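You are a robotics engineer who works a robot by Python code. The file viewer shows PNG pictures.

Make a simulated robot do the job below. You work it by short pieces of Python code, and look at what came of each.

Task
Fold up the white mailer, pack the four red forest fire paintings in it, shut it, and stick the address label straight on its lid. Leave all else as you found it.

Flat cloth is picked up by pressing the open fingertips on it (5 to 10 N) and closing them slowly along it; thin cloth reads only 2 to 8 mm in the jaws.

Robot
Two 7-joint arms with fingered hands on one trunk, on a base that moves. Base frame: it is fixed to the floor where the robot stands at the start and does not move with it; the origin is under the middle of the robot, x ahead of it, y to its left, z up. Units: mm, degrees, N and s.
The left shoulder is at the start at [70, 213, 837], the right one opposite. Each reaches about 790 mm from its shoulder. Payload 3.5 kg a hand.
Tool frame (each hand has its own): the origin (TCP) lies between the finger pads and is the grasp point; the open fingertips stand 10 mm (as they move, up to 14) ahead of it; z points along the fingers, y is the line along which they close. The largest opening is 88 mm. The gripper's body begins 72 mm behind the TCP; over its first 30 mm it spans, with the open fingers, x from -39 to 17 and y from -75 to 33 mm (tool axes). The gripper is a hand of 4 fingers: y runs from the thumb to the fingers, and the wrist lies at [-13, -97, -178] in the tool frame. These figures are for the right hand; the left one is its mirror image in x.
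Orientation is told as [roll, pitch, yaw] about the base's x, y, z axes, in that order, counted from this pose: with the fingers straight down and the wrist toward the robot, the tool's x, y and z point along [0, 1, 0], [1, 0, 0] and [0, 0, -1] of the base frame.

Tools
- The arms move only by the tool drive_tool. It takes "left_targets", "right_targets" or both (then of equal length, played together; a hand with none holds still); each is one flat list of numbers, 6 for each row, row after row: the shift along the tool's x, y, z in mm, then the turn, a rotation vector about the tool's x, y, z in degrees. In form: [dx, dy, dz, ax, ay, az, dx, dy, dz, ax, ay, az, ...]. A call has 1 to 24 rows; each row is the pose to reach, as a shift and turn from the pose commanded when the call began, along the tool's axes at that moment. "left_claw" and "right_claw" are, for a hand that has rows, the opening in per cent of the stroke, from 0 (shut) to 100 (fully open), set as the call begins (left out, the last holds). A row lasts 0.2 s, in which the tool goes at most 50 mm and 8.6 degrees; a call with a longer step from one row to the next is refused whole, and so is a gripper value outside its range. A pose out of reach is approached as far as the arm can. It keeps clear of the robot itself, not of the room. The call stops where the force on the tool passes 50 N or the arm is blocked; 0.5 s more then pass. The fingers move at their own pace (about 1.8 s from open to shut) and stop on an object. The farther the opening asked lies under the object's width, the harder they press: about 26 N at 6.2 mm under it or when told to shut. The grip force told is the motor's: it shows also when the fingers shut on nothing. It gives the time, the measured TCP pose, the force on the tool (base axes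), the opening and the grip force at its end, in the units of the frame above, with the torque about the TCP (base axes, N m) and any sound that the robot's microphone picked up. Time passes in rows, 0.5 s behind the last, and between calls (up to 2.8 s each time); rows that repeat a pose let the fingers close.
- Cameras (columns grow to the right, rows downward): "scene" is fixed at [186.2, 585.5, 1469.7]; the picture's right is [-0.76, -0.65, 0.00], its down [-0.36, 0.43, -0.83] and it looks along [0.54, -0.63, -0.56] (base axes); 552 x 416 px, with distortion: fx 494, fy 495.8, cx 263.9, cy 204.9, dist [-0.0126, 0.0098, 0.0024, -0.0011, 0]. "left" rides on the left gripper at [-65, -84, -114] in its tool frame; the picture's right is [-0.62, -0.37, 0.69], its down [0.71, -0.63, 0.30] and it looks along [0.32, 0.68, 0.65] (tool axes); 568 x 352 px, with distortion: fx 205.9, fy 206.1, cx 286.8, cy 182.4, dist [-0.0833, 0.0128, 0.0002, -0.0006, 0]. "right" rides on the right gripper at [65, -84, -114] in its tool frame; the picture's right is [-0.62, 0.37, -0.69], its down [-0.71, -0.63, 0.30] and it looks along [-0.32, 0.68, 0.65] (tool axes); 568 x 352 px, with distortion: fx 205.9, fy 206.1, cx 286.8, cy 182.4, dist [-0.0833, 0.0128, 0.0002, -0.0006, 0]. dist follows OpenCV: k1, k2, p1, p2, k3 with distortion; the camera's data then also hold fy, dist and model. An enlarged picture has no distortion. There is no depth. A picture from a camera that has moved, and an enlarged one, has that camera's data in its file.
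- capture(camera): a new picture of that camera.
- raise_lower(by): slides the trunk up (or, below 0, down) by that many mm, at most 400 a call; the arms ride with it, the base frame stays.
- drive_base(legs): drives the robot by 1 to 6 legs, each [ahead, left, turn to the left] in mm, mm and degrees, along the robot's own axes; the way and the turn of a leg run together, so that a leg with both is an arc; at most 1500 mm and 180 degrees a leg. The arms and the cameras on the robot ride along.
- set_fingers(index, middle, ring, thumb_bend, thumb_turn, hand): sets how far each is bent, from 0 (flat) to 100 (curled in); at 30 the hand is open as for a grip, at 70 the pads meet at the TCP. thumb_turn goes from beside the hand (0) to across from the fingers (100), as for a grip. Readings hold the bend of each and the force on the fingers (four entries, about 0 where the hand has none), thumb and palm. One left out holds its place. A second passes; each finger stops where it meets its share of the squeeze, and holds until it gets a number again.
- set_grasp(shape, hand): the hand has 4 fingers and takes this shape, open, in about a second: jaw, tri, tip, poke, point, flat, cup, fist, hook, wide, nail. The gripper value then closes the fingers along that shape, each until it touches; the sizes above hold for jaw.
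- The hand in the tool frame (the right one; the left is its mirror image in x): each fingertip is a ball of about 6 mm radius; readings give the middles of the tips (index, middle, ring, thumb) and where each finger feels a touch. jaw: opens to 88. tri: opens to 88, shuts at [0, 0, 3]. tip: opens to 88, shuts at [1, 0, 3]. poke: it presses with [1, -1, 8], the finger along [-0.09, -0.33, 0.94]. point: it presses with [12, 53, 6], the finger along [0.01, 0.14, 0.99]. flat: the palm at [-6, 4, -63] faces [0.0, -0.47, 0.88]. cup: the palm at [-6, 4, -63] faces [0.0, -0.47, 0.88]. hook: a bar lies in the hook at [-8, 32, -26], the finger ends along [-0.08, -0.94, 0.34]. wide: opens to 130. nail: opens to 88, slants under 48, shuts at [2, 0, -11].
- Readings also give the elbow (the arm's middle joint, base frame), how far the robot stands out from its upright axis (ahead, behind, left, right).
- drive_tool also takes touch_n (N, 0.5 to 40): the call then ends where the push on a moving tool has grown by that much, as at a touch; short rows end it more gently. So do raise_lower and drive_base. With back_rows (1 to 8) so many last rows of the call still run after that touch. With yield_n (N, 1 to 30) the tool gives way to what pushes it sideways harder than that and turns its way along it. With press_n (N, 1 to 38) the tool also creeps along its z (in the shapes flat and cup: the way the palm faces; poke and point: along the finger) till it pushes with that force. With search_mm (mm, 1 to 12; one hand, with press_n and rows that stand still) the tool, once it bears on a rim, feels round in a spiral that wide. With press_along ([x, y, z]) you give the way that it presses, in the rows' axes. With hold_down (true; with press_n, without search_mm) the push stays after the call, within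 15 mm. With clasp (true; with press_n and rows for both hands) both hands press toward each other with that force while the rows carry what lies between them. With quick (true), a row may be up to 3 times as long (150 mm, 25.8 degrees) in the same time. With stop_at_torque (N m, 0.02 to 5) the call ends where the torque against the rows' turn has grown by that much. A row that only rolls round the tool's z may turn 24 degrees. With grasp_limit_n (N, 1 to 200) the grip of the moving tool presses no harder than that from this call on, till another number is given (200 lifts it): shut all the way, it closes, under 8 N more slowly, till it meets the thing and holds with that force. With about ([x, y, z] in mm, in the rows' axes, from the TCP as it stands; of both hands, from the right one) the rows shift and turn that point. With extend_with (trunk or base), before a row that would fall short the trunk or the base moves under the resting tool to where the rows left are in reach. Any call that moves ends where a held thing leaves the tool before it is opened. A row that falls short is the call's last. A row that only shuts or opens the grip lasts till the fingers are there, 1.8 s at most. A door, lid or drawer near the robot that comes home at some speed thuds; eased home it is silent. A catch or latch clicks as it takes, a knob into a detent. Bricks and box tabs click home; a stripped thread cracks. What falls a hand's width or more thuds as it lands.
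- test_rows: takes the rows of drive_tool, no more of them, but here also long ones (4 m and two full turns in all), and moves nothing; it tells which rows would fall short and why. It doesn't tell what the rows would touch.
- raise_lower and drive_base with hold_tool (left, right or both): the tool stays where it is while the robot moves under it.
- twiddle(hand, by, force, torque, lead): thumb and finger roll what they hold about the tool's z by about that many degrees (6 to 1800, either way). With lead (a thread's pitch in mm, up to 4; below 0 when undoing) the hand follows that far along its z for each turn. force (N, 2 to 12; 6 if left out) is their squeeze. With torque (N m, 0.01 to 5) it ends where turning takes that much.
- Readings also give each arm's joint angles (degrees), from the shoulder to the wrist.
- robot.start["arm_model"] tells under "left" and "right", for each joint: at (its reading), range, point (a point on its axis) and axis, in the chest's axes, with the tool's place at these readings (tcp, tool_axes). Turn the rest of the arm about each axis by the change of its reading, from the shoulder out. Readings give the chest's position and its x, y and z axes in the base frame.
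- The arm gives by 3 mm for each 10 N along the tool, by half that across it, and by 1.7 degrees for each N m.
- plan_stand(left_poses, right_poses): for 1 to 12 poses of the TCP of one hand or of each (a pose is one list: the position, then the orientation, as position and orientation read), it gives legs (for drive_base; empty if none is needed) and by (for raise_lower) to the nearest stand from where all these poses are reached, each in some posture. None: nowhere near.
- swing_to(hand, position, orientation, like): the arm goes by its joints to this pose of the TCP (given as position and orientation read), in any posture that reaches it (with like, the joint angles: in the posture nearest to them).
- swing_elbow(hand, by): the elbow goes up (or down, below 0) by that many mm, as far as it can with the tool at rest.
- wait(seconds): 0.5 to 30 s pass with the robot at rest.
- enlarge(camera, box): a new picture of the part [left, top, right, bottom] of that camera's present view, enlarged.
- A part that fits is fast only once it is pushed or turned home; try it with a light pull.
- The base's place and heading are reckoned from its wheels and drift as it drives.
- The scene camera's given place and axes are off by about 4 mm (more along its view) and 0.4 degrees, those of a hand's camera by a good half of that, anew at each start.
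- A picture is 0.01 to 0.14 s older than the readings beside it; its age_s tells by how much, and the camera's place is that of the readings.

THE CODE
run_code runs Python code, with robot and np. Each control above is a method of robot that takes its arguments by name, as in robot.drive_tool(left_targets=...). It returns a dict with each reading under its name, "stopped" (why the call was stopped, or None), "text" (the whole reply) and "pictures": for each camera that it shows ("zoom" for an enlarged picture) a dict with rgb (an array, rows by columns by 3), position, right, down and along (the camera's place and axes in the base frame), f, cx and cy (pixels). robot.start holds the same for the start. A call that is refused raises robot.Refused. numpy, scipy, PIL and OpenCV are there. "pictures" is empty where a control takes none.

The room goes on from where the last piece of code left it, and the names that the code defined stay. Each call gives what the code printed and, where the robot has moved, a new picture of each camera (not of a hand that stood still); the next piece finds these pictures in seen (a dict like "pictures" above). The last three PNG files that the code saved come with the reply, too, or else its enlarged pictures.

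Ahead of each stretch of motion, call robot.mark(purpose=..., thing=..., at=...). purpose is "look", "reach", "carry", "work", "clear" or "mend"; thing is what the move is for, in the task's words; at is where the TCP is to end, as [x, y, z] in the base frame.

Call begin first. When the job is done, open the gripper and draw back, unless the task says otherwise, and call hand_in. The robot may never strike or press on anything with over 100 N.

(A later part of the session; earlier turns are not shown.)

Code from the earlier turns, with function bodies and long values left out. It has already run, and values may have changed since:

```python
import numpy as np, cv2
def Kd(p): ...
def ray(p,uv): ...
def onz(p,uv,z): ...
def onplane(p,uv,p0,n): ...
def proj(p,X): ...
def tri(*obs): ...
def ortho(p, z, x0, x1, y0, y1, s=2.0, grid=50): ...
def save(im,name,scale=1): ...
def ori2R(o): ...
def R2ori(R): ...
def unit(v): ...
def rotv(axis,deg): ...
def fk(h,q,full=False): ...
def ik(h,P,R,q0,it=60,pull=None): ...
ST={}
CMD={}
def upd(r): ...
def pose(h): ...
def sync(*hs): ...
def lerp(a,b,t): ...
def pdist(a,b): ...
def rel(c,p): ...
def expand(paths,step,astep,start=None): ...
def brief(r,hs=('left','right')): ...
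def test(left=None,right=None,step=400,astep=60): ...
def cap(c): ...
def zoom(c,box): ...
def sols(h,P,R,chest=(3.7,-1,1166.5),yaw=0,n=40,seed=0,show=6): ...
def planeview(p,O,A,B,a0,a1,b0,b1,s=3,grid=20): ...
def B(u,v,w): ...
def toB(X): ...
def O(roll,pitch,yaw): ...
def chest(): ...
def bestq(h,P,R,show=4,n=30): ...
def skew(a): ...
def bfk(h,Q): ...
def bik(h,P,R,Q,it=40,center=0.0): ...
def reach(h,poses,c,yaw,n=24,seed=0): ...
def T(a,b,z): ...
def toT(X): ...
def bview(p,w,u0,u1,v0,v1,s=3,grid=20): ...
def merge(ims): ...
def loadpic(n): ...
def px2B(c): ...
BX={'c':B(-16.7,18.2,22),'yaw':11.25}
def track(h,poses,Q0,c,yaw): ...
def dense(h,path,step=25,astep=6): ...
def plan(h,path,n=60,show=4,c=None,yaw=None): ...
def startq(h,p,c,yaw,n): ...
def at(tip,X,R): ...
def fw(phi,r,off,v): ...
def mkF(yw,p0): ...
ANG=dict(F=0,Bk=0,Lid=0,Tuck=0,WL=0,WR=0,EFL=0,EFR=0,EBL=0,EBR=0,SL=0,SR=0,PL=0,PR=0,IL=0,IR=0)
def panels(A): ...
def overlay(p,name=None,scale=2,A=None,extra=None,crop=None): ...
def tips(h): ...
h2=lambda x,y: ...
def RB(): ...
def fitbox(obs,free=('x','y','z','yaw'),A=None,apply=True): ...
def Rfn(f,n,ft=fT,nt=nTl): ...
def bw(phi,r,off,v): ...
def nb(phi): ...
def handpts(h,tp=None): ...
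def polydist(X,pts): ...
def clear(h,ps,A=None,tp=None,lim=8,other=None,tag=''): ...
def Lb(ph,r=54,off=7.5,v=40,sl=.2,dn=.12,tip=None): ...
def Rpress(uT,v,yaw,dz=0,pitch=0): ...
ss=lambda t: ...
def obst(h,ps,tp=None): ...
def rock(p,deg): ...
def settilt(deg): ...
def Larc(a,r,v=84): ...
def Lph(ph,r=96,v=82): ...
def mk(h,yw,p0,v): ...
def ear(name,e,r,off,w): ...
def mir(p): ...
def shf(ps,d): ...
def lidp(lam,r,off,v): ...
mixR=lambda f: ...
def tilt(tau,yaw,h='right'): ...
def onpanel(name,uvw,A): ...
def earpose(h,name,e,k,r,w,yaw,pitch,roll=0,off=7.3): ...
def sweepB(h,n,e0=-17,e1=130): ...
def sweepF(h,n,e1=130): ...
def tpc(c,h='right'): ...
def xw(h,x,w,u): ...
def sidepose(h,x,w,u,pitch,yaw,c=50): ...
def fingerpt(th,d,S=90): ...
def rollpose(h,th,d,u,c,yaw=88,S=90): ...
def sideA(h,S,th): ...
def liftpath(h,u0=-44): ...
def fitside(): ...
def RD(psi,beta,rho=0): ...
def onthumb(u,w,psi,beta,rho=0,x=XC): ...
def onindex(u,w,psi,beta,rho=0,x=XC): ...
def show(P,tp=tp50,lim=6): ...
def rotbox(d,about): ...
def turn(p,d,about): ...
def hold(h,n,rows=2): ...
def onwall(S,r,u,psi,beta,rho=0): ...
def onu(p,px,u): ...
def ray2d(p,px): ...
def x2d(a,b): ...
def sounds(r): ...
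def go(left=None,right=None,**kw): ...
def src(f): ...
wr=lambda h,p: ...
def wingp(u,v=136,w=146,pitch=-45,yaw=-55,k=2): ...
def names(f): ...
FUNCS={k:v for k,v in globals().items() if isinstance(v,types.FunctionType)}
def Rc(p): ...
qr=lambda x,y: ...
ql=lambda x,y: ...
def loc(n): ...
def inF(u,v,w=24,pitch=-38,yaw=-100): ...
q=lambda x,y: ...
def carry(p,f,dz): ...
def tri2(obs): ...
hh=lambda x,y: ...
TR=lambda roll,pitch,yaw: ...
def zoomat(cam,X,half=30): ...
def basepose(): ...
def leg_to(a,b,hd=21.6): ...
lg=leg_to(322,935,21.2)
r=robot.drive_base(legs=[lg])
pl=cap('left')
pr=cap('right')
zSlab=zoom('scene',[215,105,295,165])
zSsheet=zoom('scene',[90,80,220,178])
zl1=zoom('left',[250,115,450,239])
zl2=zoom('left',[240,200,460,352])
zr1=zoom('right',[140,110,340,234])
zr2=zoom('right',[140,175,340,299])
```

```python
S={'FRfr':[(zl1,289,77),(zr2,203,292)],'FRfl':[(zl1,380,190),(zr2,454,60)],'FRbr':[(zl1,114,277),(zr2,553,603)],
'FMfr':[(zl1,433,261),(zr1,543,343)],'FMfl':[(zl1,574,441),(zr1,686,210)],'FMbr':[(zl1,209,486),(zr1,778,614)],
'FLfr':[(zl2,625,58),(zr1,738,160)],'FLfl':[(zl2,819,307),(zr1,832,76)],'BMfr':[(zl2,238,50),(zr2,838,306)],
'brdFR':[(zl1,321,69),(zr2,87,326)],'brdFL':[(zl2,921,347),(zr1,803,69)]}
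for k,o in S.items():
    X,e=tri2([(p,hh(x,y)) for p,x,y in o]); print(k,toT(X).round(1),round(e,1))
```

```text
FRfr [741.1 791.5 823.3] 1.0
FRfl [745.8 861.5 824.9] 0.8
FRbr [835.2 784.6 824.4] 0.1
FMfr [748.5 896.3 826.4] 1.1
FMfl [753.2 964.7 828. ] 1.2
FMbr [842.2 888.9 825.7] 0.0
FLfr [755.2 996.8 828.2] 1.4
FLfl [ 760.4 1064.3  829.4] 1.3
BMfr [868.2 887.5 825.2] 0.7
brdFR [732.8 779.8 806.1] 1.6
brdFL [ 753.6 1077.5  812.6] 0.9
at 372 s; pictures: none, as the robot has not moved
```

```python
def onT(p,x,y,z): return toT(onz(p,hh(x,y),z))
def zat(p,top,bot,z):
    X=onz(p,hh(*top),z); o,v=ray(p,hh(*bot)); t=((X-o)[:2]@v[:2])/(v[:2]@v[:2]); return (o+t*v)[2]
for z in (824,826,828):
    FR=np.array([onT(zr2,*q,z) for q in((203,292),(454,60),(717,342),(553,603))]); BL=np.array([onT(zl2,*q,z) for q in((424,541),(208,666),(156,427))]); FL=np.array([onT(zl2,*q,z) for q in((625,58),(819,307),(498,494))])
    print(z,'FR',FR.mean(0).round(1),np.linalg.norm(FR-np.roll(FR,1,0),axis=1).round(1),'ang',np.degrees(np.arctan2(*(FR[3]+FR[2]-FR[0]-FR[1])[[1,0]])).round(1))
    print('   BL',((BL[0]+BL[2])/2).round(1),np.linalg.norm(np.diff(BL,axis=0),axis=1).round(1),np.degrees(np.arctan2(*(BL[1]-BL[0])[[1,0]])).round(1),' FL',((FL[0]+FL[2])/2).round(1),np.linalg.norm(np.diff(FL,axis=0),axis=1).round(1),np.degrees(np.arctan2(*(FL[2]-FL[1])[[1,0]])).round(1))
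print('bottom z',zat(zr2,(203,292),(191,299),826),zat(zr1,(543,343),(527,356),826),zat(zl1,(574,441),(590,450),826),zat(zl1,(380,190),(392,201),826),zat(zr1,(738,160),(724,172),826),zat(zl2,(424,541),(441,532),826))
print('slat end',onT(zr2,217,380,814),onT(zr2,243,404,814),onT(zr2,428,562,814),onT(zr2,452,582,814))
```

```text
824 FR [790.3 823.1 824. ] [95.5 70.9 96.  70.1] ang -4.2
   BL [ 926.5 1017.2  824. ] [93.4 68.6] -4.4  FL [ 806.5 1025.6  824. ] [68.9 93.1] -4.4
826 FR [789.6 822.3 826. ] [94.6 70.2 95.1 69.5] ang -4.2
   BL [ 924.7 1017.9  826. ] [92.6 68. ] -4.4  FL [ 805.7 1026.2  826. ] [68.3 92.2] -4.4
828 FR [788.9 821.5 828. ] [93.8 69.6 94.3 68.9] ang -4.2
   BL [ 922.8 1018.6  828. ] [91.7 67.4] -4.4  FL [ 804.9 1026.8  828. ] [67.7 91.4] -4.4
bottom z 818.3635284180616 817.6142761592109 818.3433594743518 819.5463329713947 818.5270282431226 817.5479353783028
slat end [754.26047211 783.39998443 814.        ] [760.95901827 782.73735843 814.        ] [810.65093869 779.51473059 814.        ] [817.54357423 779.13651533 814.        ]
at 372 s; pictures: none, as the robot has not moved
```

```python
for h in('left','right'):
    P,Rm=pose(h); print(h,((tips(h)-P)@Rm).round(1).tolist())
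def pick(h,c,ang,z):
    ax=np.array([np.cos(np.radians(ang)),np.sin(np.radians(ang))]); q=np.array(c[:2])-7*ax
    return (T(q[0],q[1],z),TR(0,0,ang+(90 if h=='right' else -90)))
gL=pick('left',(924.7,1017.9),-4.3,852); gR=pick('right',(789.6,822.3),-4.3,852)
t=test(left=[gL,pick('left',(924.7,1017.9),-4.3,825)],right=[gR,pick('right',(789.6,822.3),-4.3,825)]); print(t['text'][:300])
```

```text
left [[-5.8, 26.8, 3.2], [9.5, 27.9, 3.6], [23.0, 26.8, -0.2], [0.5, -29.1, 2.8]]
right [[4.7, 28.1, 3.5], [-10.2, 28.0, 2.8], [-24.0, 28.4, -0.7], [0.1, -28.9, 1.6]]
every row is in reach
left fingertips at the last pose, as now bent (base frame): [[482.0, 1256.0, 822.0], [495.0, 1260.0, 822.0], [509.0, 1264.0, 825.0], [470.0, 1312.0, 822.0]]
right fingertips at the last pose, as now bent (base frame): [[411.0, 1077.0, 823.0], [426.0, 1081.0, 823.0], [439.0, 1085.0, 826.0], [433.0, 1024.0, 824.0]]
every row is in reach
left fingertips at the last pose, as now bent (base frame): [[482.0, 1256.0, 822.0], [495.0, 1260.0, 822.0], [509.0, 1264.0, 825.0], [470.0, 1312.0, 822.0]]
right fingertips at the last pose, as now bent (base frame): [[411.0, 1077.0, 823.0], [426.0, 1081.0, 823.0], [439.0, 108
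at 372 s; pictures: scene
```

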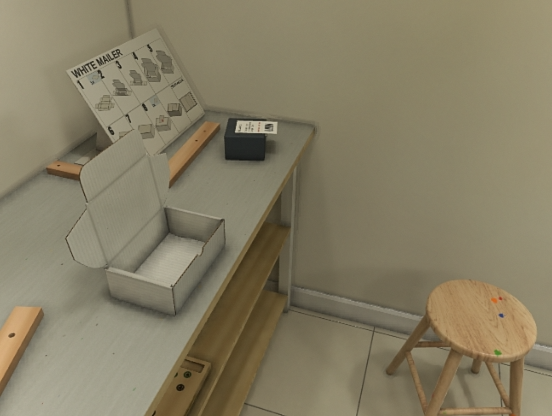

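```python
robot.mark(purpose='reach',thing='red forest fire paintings',at=[float(x) for x in gR[0]])
def arc(p0,p1,n,hz=2.0):
    out=[]
    for i in range(1,n+1):
        f=i/n; s=np.sin(f*np.pi/2); q=lerp(p0,p1,s); P=q[0].copy(); P[2]=p0[0][2]+(p1[0][2]-p0[0][2])*f**hz; out.append((P,q[1]))
    return out
r=go(left=arc(CMD['left'],gL,7),right=arc(CMD['right'],gR,7),left_claw=95,right_claw=95)
def rect(c,ang,z,L=94,W=69):
    ax=np.array([np.cos(np.radians(ang)),np.sin(np.radians(ang))]); ay=np.array([-ax[1],ax[0]])
    return np.array([T(*(np.array(c[:2])+sx*L/2*ax+sy*W/2*ay),z) for sx,sy in((-1,-1),(-1,1),(1,1),(1,-1))])
def draw(p,polys,name,scale=2,pts=()):
    im=cv2.resize(np.ascontiguousarray(p['rgb']),None,fx=scale,fy=scale,interpolation=cv2.INTER_CUBIC)
    for P in polys:
        Q=np.concatenate([np.linspace(P[i],P[(i+1)%len(P)],12) for i in range(len(P))]); q=(proj(p,Q)+.5)*scale-.5
        cv2.polylines(im,[np.round(q*16).astype(np.int32)],True,(0,255,0),1,cv2.LINE_AA,4)
    for X in pts:
        q=(proj(p,[X])[0]+.5)*scale-.5; cv2.circle(im,(int(q[0]),int(q[1])),3,(255,0,255),-1)
    save(im,name,1)
zl=zoom('left',[190,110,450,271]); zr=zoom('right',[118,110,378,271])
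draw(zl,[rect((924.7,1017.9),-4.3,826)],'l.png',pts=tips('left')); draw(zr,[rect((789.6,822.3),-4.3,826)],'r.png',pts=tips('right'))
for h in('left','right'):
    P,Rm=pose(h); print(h,toT(P),((tips(h)-P)@Rm).round(1).tolist())
```

```text
off left 3.7 0.2
t 373.9 stopped: None
  left [480.6, 1281.8, 851.7] [0.1, 0.0, -72.5] F [0.3, -0.4, -0.5] T [0.02, -0.04, -0.05] w 82.4 ff [0.0, 0.0, 0.0, 0.0, 0.0, 0.0] q [88.1, 14.5, 48.9, 43.3, 21.7, -53.7, -121.3]
  right [425.1, 1050.5, 852.2] [0.3, -0.2, 107.6] F [1.0, -0.6, 0.2] T [-0.01, 0.01, -0.03] w 80.2 ff [0.0, 0.1, 0.0, 0.0, 0.0, 0.1] q [102.0, 29.9, 41.0, 97.0, 10.3, -17.8, -104.6]
  > left joints allow a turn about the tool's z of: [10.0, -150.0]
  > right joints allow a turn about the tool's z of: [190.0, -120.0]
  resync left
  resync right
left [ 918.71263075 1014.86683959  851.7       ] [[-5.7, 46.6, 3.3], [9.6, 48.1, 2.7], [23.7, 48.0, 0.3], [-0.2, -47.9, 1.8]]
right [781.96282675 820.24045108 852.2       ] [[4.6, 46.9, 3.4], [-8.4, 48.4, 3.3], [-23.3, 48.1, 0.8], [-0.7, -48.3, 2.0]]
at 374 s; pictures: scene, right, left, l.png, r.png
```

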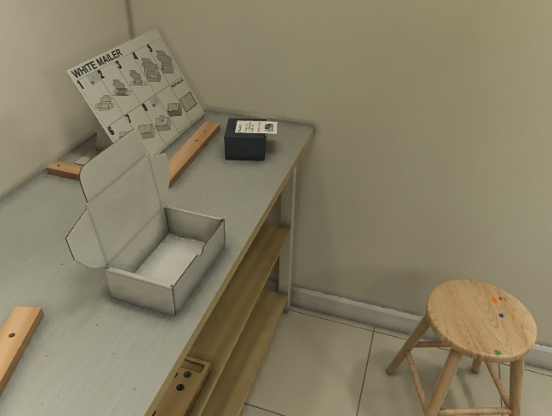

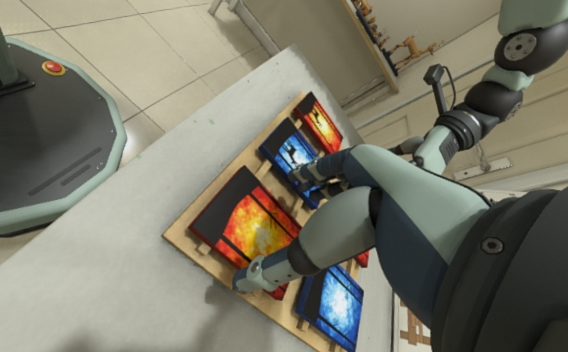

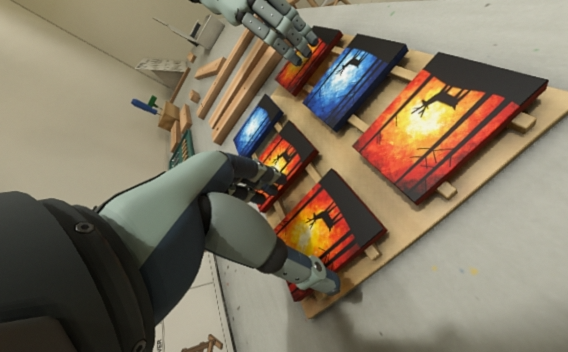

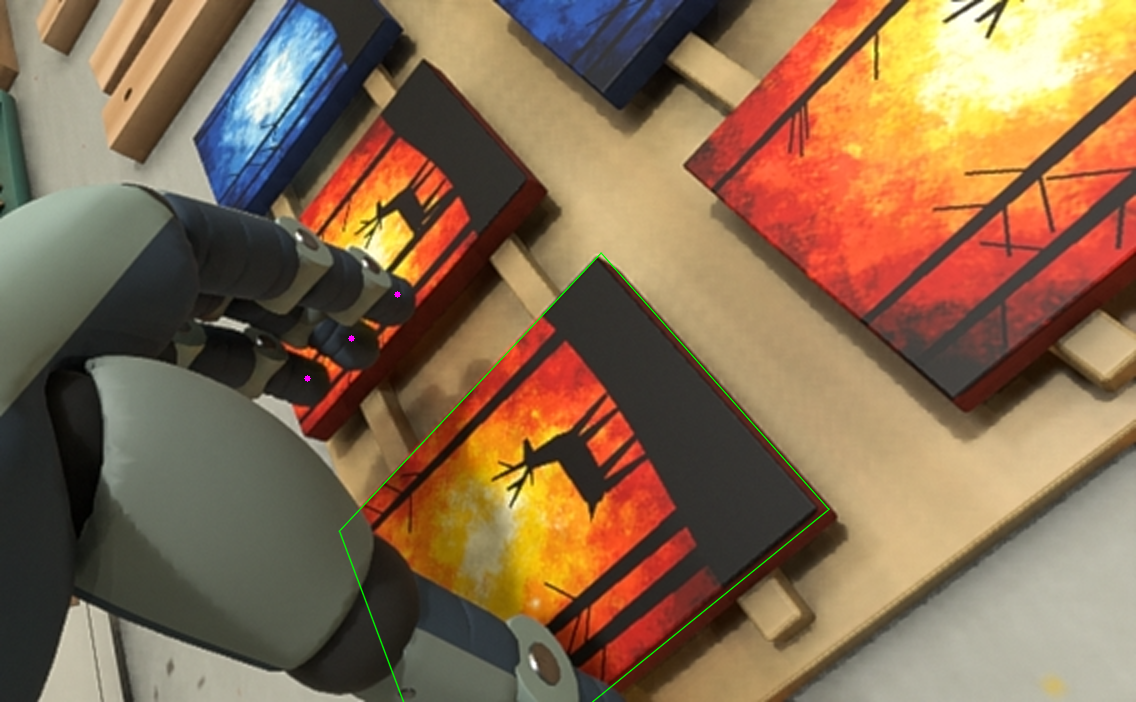

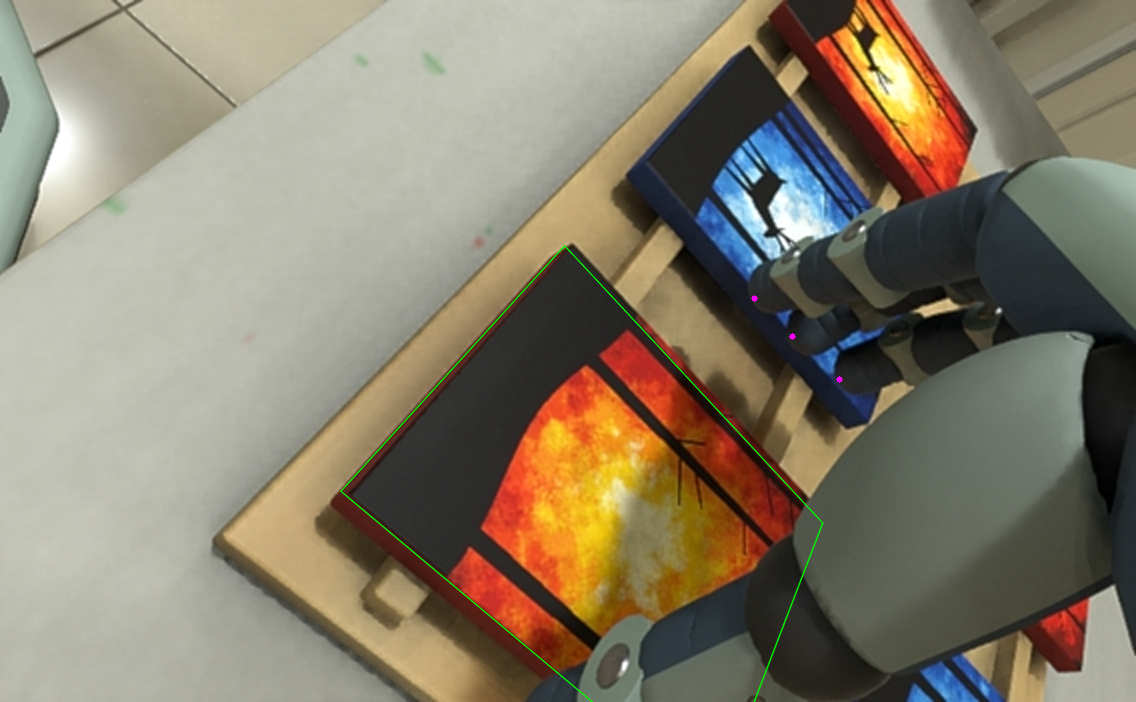

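```python
zt=zoom('right',[270,150,350,200]); draw(zt,[],'a.png',pts=tips('right'))
zt2=zoom('right',[215,255,295,305]); draw(zt2,[],'b.png',pts=tips('right'))
zt3=zoom('left',[225,150,305,200]); draw(zt3,[],'c.png',pts=tips('left'))
```

```text
at 374 s; pictures: a.png, b.png, c.png
```

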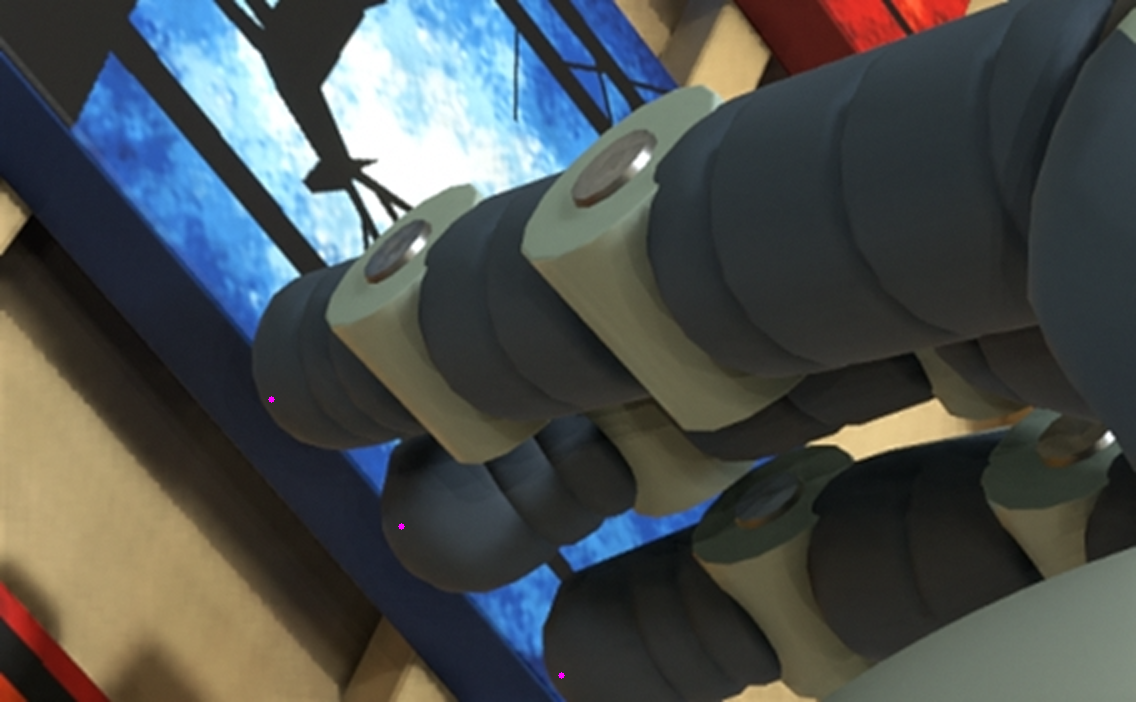

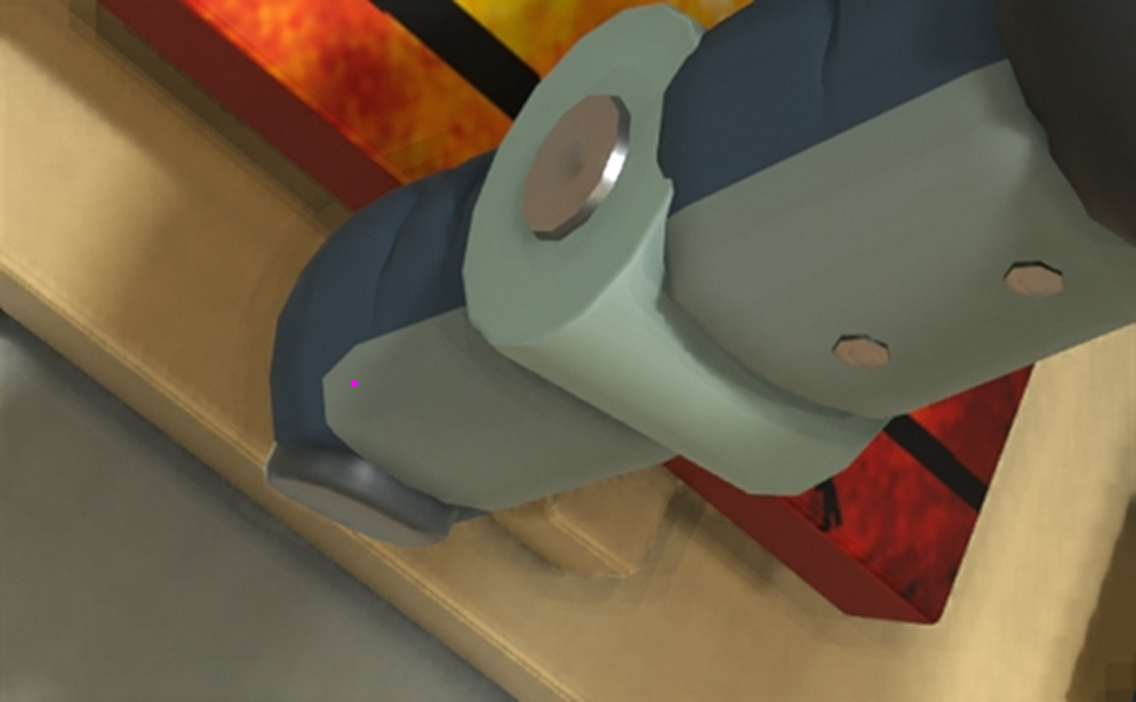

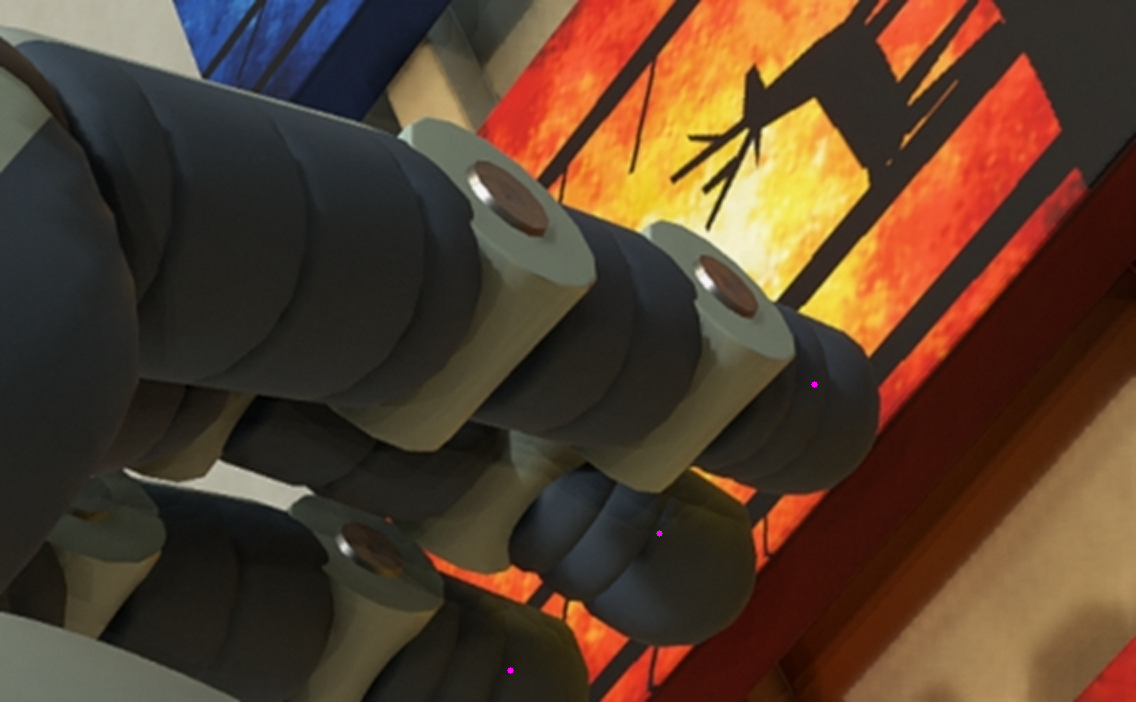

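```python
CAMOFF={'right':np.array([-4.3,1.8,0]),'left':np.array([0.4,-1.2,0])}
def fixcam(p,cam):
    if cam in CAMOFF and not p.get('fixed'):
        p=dict(p); p['position']=np.array(p['position'],float)+Rc(p).T@CAMOFF[cam]; p['fixed']=True
    return p
_cap0,_zoom0=FUNCS['cap'],FUNCS['zoom']
def cap(cam): return fixcam(_cap0(cam),cam)
def zoom(cam,box): return fixcam(_zoom0(cam,box),cam)
print(np.round(Rc(zt)-Rc(_cap0('right')),3))
M={id(zl1):fixcam(zl1,'left'),id(zl2):fixcam(zl2,'left'),id(zr1):fixcam(zr1,'right'),id(zr2):fixcam(zr2,'right')}
for k,o in S.items():
    X,e=tri2([(M[id(p)],hh(x,y)) for p,x,y in o]); print(k,toT(X).round(1),round(e,1))
zl=fixcam(zl,'left'); zr=fixcam(zr,'right')
for k,o in {'FRfl':[(zr,569,243),(M[id(zr2)],454,60),(M[id(zl1)],380,190)],'FRfr':[(zr,349,497),(M[id(zr2)],203,292),(M[id(zl1)],289,77)],'BLfl':[(zl,817,511),(M[id(zl2)],424,541)],'FLbl':[(zl,953,401),(M[id(zl2)],498,494)],'BMfr':[(zl,423,60),(M[id(zl2)],238,50),(M[id(zr2)],838,306)]}.items():
    X,e=tri2([(p,hh(x,y)) for p,x,y in o]); print(k,toT(X).round(1),round(e,1))
```

```text
[[0. 0. 0.]
 [0. 0. 0.]
 [0. 0. 0.]]
FRfr [739.9 788.3 821.5] 1.3
FRfl [744.6 858.2 822.4] 1.2
FRbr [834.2 781.6 822.3] 1.1
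FMfr [747.4 893.1 823.6] 1.5
FMfl [752.2 962.  824.5] 1.7
FMbr [841.5 886.1 822.9] 1.0
FLfr [754.3 994.5 824.4] 1.9
FLfl [ 759.7 1063.1  825. ] 1.8
BMfr [867.7 884.7 822.4] 0.4
brdFR [731.5 776.7 804.2] 1.9
brdFL [ 752.8 1076.6  807.9] 1.4
FRfl [744.4 858.4 822.7] 1.3
FRfr [740.  788.6 821.8] 1.6
BLfl [ 880.8 1054.4  825.4] 0.3
FLbl [ 855.1 1055.5  823.2] 0.1
BMfr [867.8 884.4 823.1] 1.0
at 374 s; pictures: none, as the robot has not moved
```

```python
ZP=823.2
def cen_from_front(p,fr,fl,ang=-4.3,z=None,L=94):
    a=onT(p,*fr,z or ZP); b=onT(p,*fl,z or ZP); d=b-a; an=np.degrees(np.arctan2(d[1],d[0]))-90
    c=(a+b)[:2]/2+L/2*np.array([np.cos(np.radians(ang)),np.sin(np.radians(ang))]); print('w',np.linalg.norm(d).round(1),'ang',an.round(1),'c',c.round(1)); return c
cFR=cen_from_front(zr,(349,497),(569,243)); cBL=cen_from_front(zl,(599,255),(817,511)); cBM=cen_from_front(zl,(423,60),(526,179))
print('bottom',zat(zr,(349,497),(332,503),ZP),zat(zl,(817,511),(836,517),ZP),zat(zl,(526,179),(546,192),ZP),zat(zr,(645,162),(627,177),ZP))
print(toT(pose('left')[0]),toT(pose('right')[0]))
print([onT(zl,*q,ZP-9).round(1) for q in((738,600),(772,572),(780,632),(810,612))])
```

```text
w 70.0 ang -3.3 c [789. 820.]
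w 69.4 ang -5.1 c [ 925.  1015.2]
w 68.2 ang -4.5 c [917.8 913.4]
bottom 816.1224051417673 815.1150781308279 815.047091256909 815.3438430980879
[ 918.71263075 1014.86683959  851.7       ] [781.96282675 820.24045108 852.2       ]
[array([ 903.6, 1051.7,  814.2]), array([ 895.6, 1052.2,  814.2]), array([ 901.5, 1060. ,  814.2]), array([ 895.4, 1060.9,  814.2])]
at 374 s; pictures: none, as the robot has not moved
```

```python
gL=pick('left',cBL,-4.4,821.3); gR=pick('right',cFR,-4.1,821.3)
robot.mark(purpose='reach',thing='red forest fire paintings',at=[float(x) for x in gR[0]])
r=go(left=[lerp(CMD['left'],gL,f) for f in(.4,.75,1)],right=[lerp(CMD['right'],gR,f) for f in(.4,.75,1)],quiet=True)
print(toT(pose('left')[0]),toT(pose('right')[0]),r['stopped'],r['left_finger forces'],r['right_finger forces'])
if not r['stopped'] and max(r['left_finger forces']+r['right_finger forces'])<1:
    r=go(left=[gL]*3,right=[gR]*3,left_claw=55,right_claw=55,grasp_limit_n=14)
    zl=zoom('left',[190,110,450,271]); zr=zoom('right',[118,110,378,271])
    draw(zl,[rect(cBL,-4.4,ZP)],'l.png',pts=tips('left')); draw(zr,[rect(cFR,-4.1,ZP)],'r.png',pts=tips('right'))
```

```text
off left 3.6 0.2
  resync left
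  resync right
[ 916.95215702 1019.11310056  822.1       ] [783.46035676 822.12124981 821.6       ] None [0.0, 0.1, 0.0, 0.0, 0.0, 0.1] [0.1, 0.0, 0.0, 0.0, 0.0, 0.1]
t 377.5 stopped: None
  left [479.4, 1281.0, 821.8] [-0.1, -0.1, -72.9] F [-0.2, 0.2, 0.3] T [0.02, -0.01, 0.0] w 68.8 ff [7.0, 2.7, 2.5, 0.1, 12.1, 0.0] q [82.8, 11.4, 47.2, 35.8, 18.1, -56.1, -121.1]
  right [423.5, 1049.8, 822.2] [0.1, 0.2, 107.0] F [0.1, -0.2, 0.1] T [-0.01, 0.02, 0.01] w 63.9 ff [8.0, 3.9, 2.1, 0.1, 14.3, 0.0] q [97.6, 28.3, 39.9, 93.9, 7.9, -16.2, -105.8]
  > left_mean force: [0.24, -0.02, 0.02]
  > left_touch: [[-4.9, 35.1, 2.6], [9.3, 33.9, 2.9], [22.7, 34.0, -0.2], [-1.3, -36.0, 1.3]]
  > right_mean force: [0.13, 0.12, 0.15]
  > right_touch: [[5.8, 34.8, 3.3], [-9.3, 35.7, 2.9], [-23.5, 34.5, 0.3], [-0.1, -35.8, 2.7]]
  > left joints allow a turn about the tool's z of: [10.0, -180.0]
  > right joints allow a turn about the tool's z of: [190.0, -120.0]
at 378 s; pictures: scene, right, left, l.png, r.png
```

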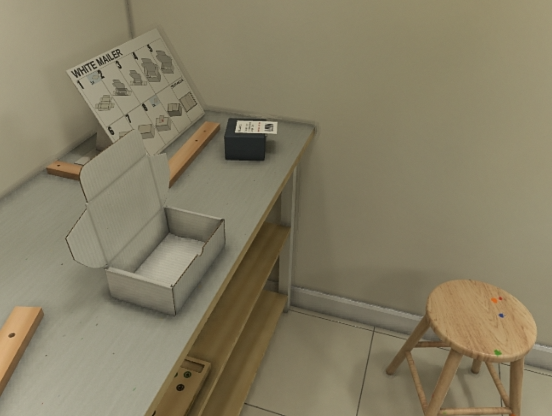

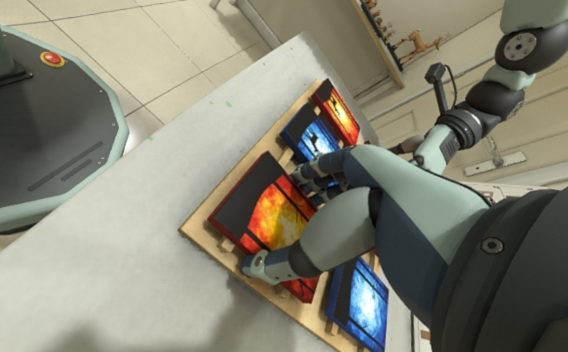

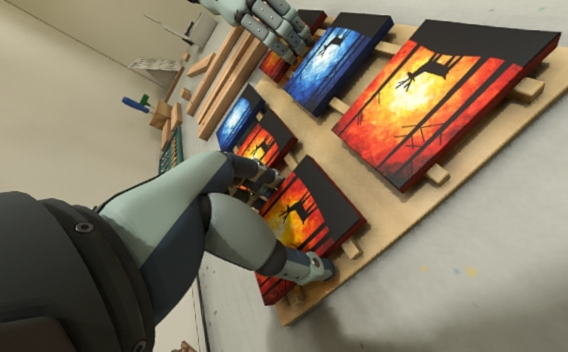

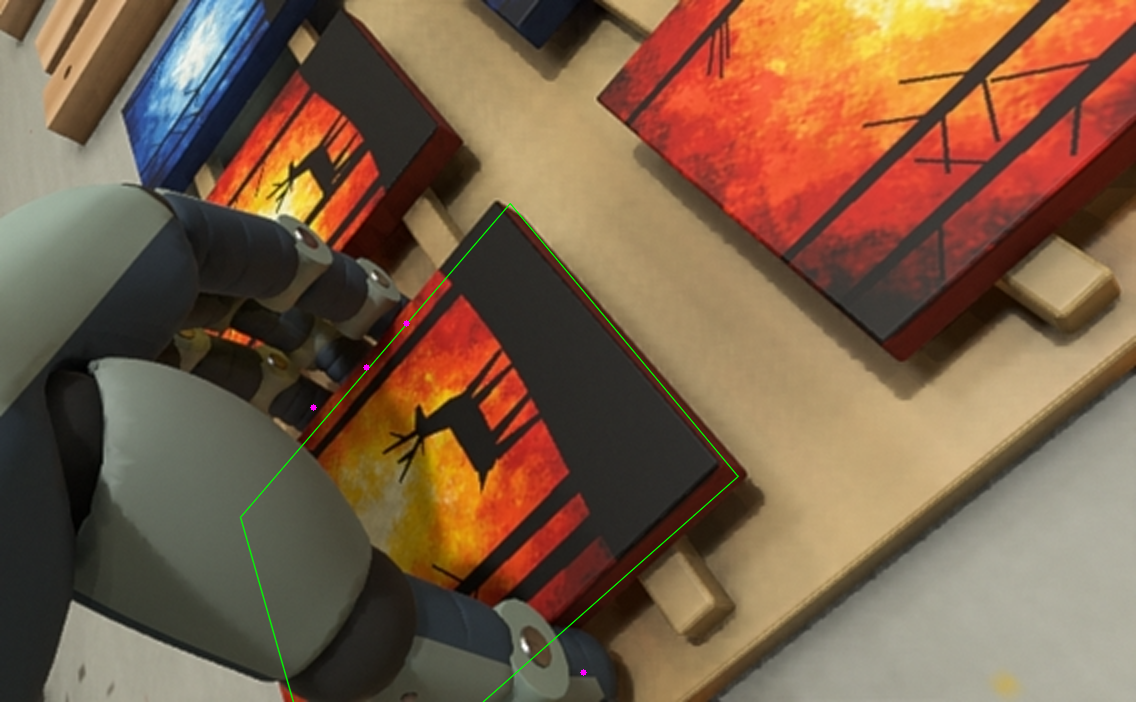

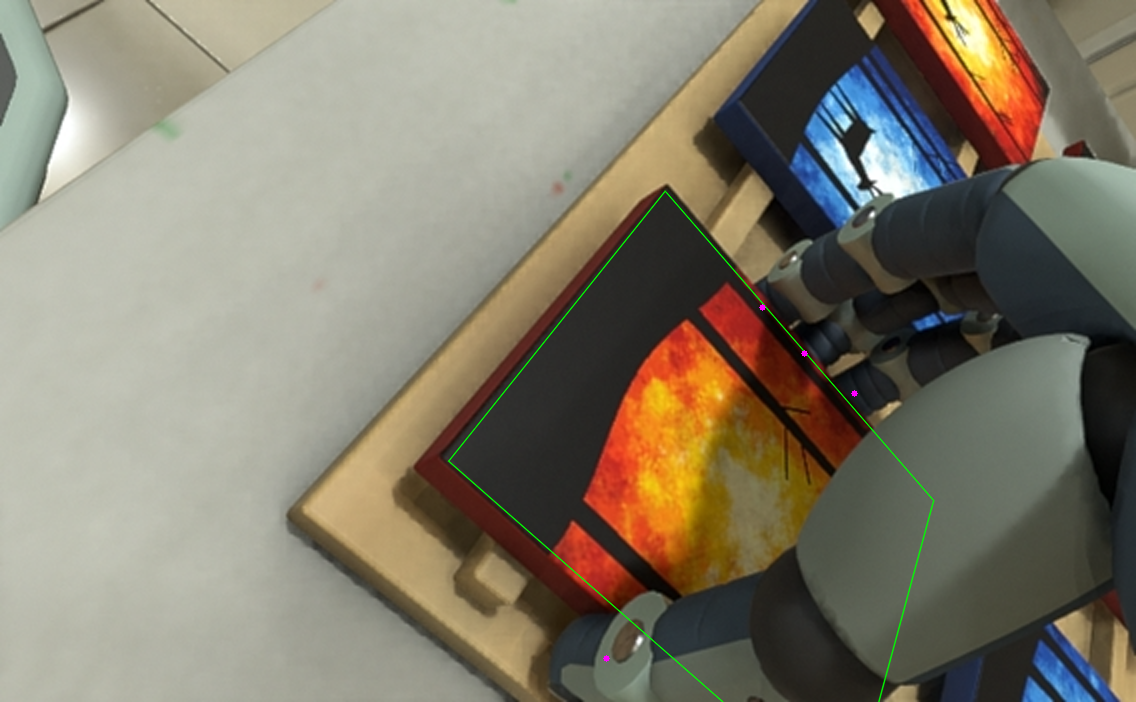

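```python
def travel():
    bp=toT(basepose()[0]); hd=basepose()[1]-21.6; Rz=rotv([0,0,1],hd); o=basepose()[0]
    return [(o+Rz@(T(459,s*100,935)),Rz@TR(0,0,-s*90)) for s in(1,-1)]
def rise(p0,p1,n,up=14):
    q=(p0[0]+[0,0,up],p0[1]); return [lerp(p0,q,.4),q]+arc(p1,q,n)[::-1][1:]+[p1]
Ltr,Rtr=travel(); print(toT(Ltr[0]),toT(Rtr[0]))
robot.mark(purpose='carry',thing='red forest fire paintings',at=[float(x) for x in Ltr[0]])
r=go(left=rise(CMD['left'],Ltr,7),right=rise(CMD['right'],Rtr,7))
r2=robot.wait(seconds=0.5) if False else None
```

```text
[ 786.42024955 1006.23760118  935.        ] [783.62781348 806.25709638 935.        ]
t 380.4 stopped: None
  left [360.8, 1223.4, 935.2] [-0.2, 0.0, -69.6] F [1.0, 0.7, -0.6] T [0.01, -0.01, -0.01] w 68.8 ff [6.9, 2.7, 2.5, 0.0, 12.0, 0.0] q [104.9, 40.5, 59.8, 101.5, 33.5, -23.8, -111.3]
  right [431.7, 1037.1, 935.2] [0.3, -0.1, 110.6] F [-0.2, 0.3, -1.0] T [-0.02, 0.01, -0.01] w 63.9 ff [8.2, 3.9, 2.2, 0.0, 14.2, 0.0] q [114.8, 34.2, 41.8, 102.5, 16.1, -26.1, -103.2]
  > left_touch: [[-4.7, 35.1, 3.0], [9.1, 34.2, 3.3], [22.7, 34.0, -0.1], [-0.7, -36.1, 1.2]]
  > right_touch: [[5.1, 34.4, 3.6], [-9.0, 34.7, 3.0], [-23.6, 34.9, 0.4], [0.1, -35.5, 2.8]]
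  > left joints allow a turn about the tool's z of: [110.0, -210.0]
  > right joints allow a turn about the tool's z of: [210.0, -110.0]
at 380 s; pictures: scene, right, left
```

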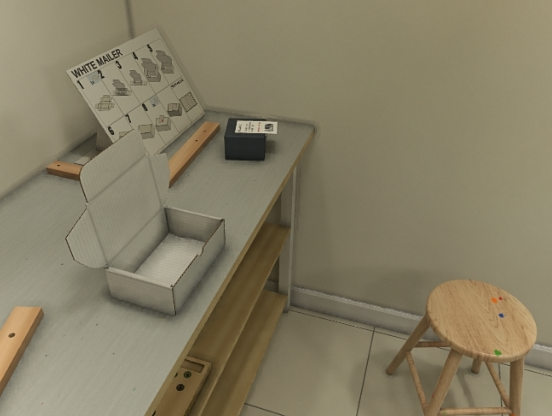

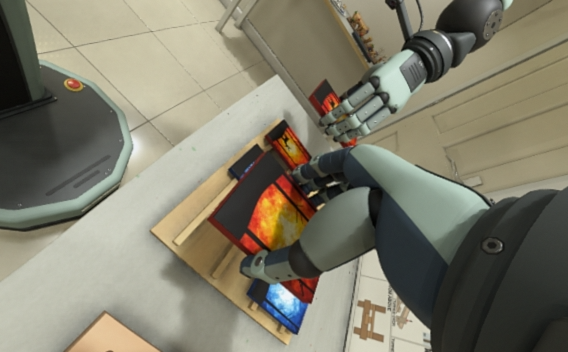

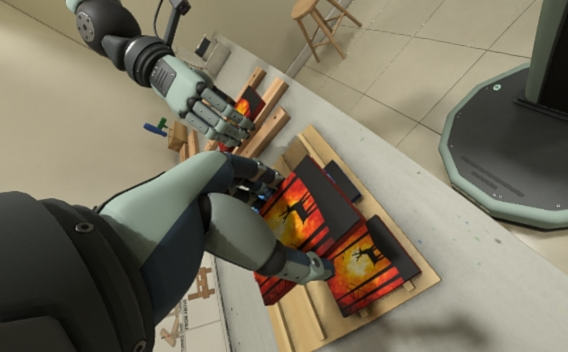

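```python
lg=leg_to(322,-155,21.4); print(lg)
robot.mark(purpose='carry',thing='red forest fire paintings',at=[float(x) for x in T(780,-55,935)])
r=robot.drive_base(legs=[lg]); upd(r); sync('left'); sync('right'); brief(r); print(toT(basepose()[0]),basepose()[1])
pl=cap('left'); overlay(pl,'l.png',scale=3,crop=(150,30,490,352)); pr=cap('right'); overlay(pr,'r.png',scale=3,crop=(80,30,420,352))
```

```text
[5.248319826105558, -1067.6508427827764, 0.5999999999999979]
t 386.3 stopped: None
  left [736.1, 241.8, 935.9] [-0.1, 0.1, -69.0] F [-0.7, 0.2, 0.5] T [-0.01, -0.02, -0.02] w 68.0 ff [6.8, 2.4, 2.3, 0.0, 11.4, 0.1] q [105.0, 40.6, 59.8, 101.7, 33.5, -23.5, -110.8]
  right [807.2, 56.6, 934.2] [0.3, -0.2, 110.6] F [0.8, -0.6, -0.3] T [-0.01, -0.03, 0.0] w 64.1 ff [8.2, 4.1, 1.4, 0.0, 13.8, 0.1] q [114.8, 34.2, 41.8, 102.6, 16.1, -26.1, -103.2]
  > left_touch: [[-4.2, 34.2, 2.9], [8.9, 33.8, 3.0], [23.2, 33.5, 0.2], [-0.4, -35.8, 0.9]]
  > right_touch: [[5.1, 35.1, 3.5], [-8.9, 35.4, 3.0], [-23.5, 35.4, -0.2], [0.0, -35.0, 3.2]]
[ 309.50386485 -138.35150034    0.        ] 20.8
at 386 s; pictures: scene, right, left, l.png, r.png
```

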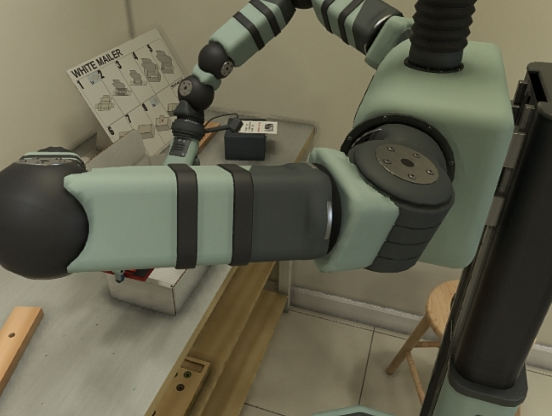

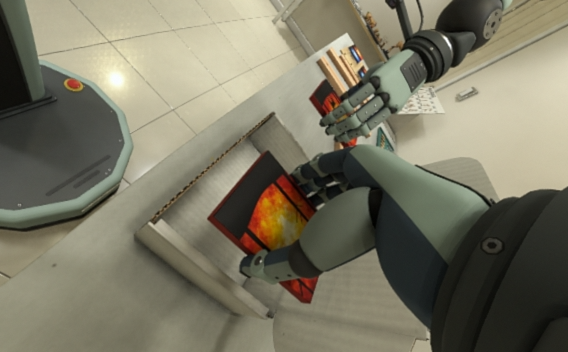

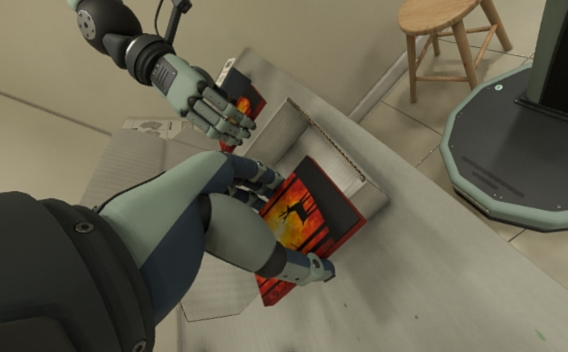

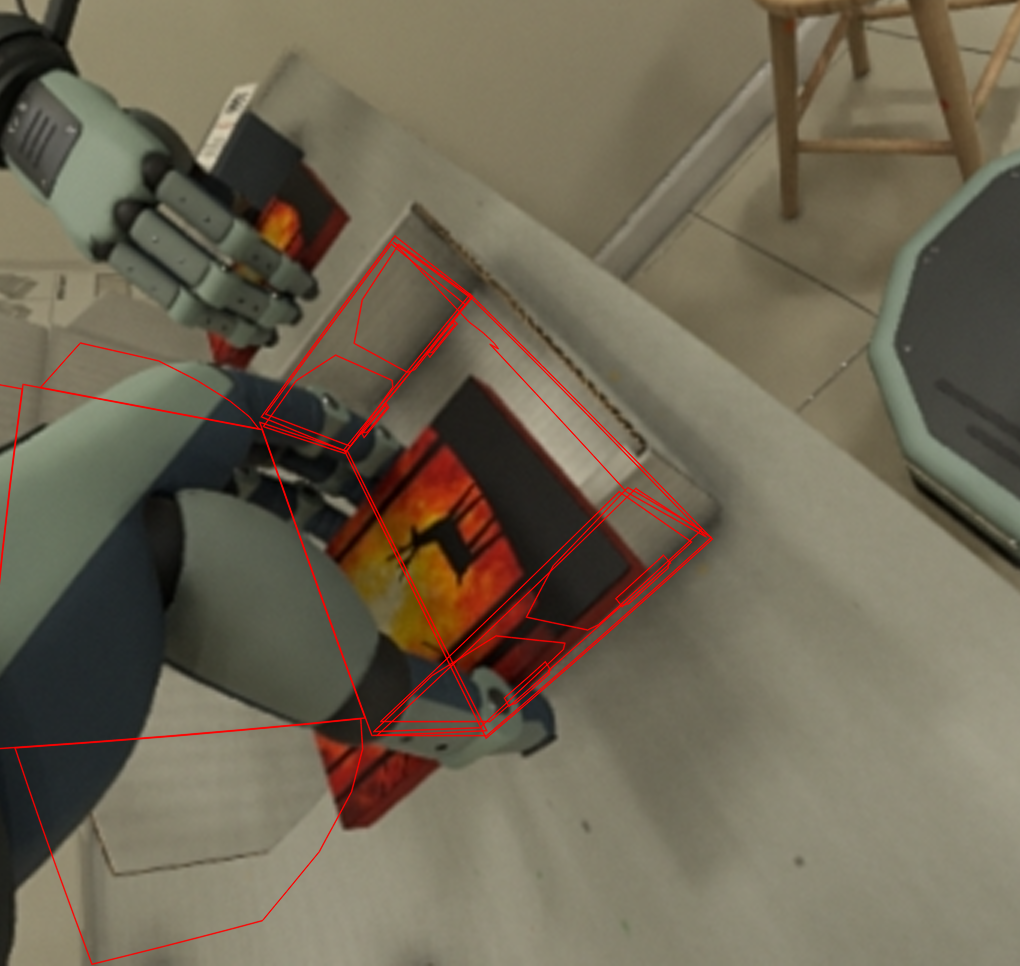

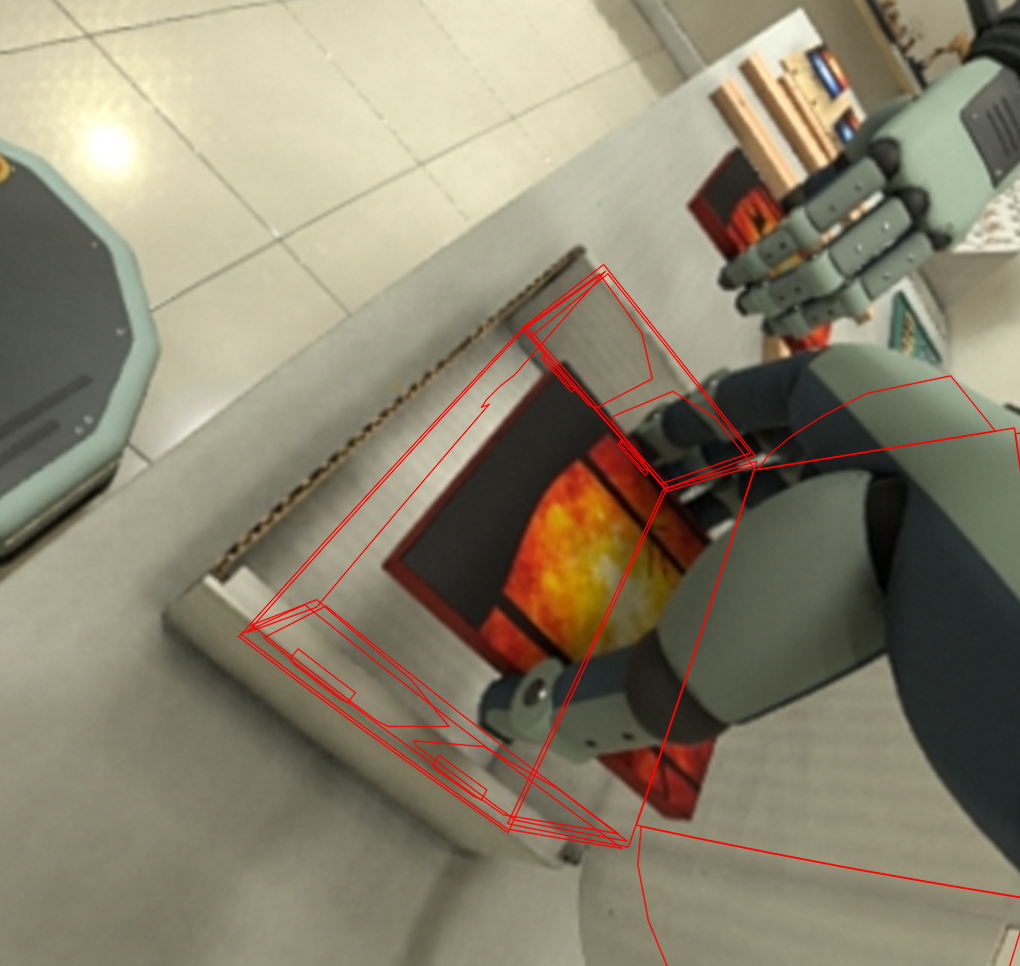

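```python
ql=lambda x,y:(150+x/3-.33,30+y/3-.33); qr=lambda x,y:(80+x/3-.33,30+y/3-.33)
Pn=panels(ANG); print(loc('F').tolist())
obs=[(pl,'F',(-135,-104.5),ql(415,205)),(pl,'F',(-135,104.5),ql(645,450)),(pl,'floor',(-69,108,-2),ql(718,515)),
     (pr,'F',(-135,104.5),qr(582,248)),(pr,'F',(-135,-104.5),qr(218,572)),(pr,'floor',(-69,-108,-2),qr(163,615)),(pr,'Bk',(135.5,-104.5),qr(572,860))]
fitbox(obs,free=('x','y','yaw','F','Bk'))
print(toT(BX['c']))
overlay(pl,'l.png',scale=3,crop=(150,30,490,352)); overlay(pr,'r.png',scale=3,crop=(80,30,420,352))
```

```text
[[-67.0, -104.5, 0.0], [-135.0, -104.5, -0.0], [-135.0, -10.0, -0.0], [-127.0, -7.0, 0.0], [-124.5, 0.0, -0.0], [-127.0, 7.0, 0.0], [-135.0, 10.0, -0.0], [-135.0, 104.5, -0.0], [-67.0, 104.5, 0.0]]
{'x': 797.2, 'y': 123.7, 'yaw': 18.7, 'F': 86.1, 'Bk': 88.0} res [2.  1.  1.8 3.3 1.9 2.1 0. ]
[ 786.69683066 -178.48477009  802.79999   ]
at 386 s; pictures: l.png, r.png
```

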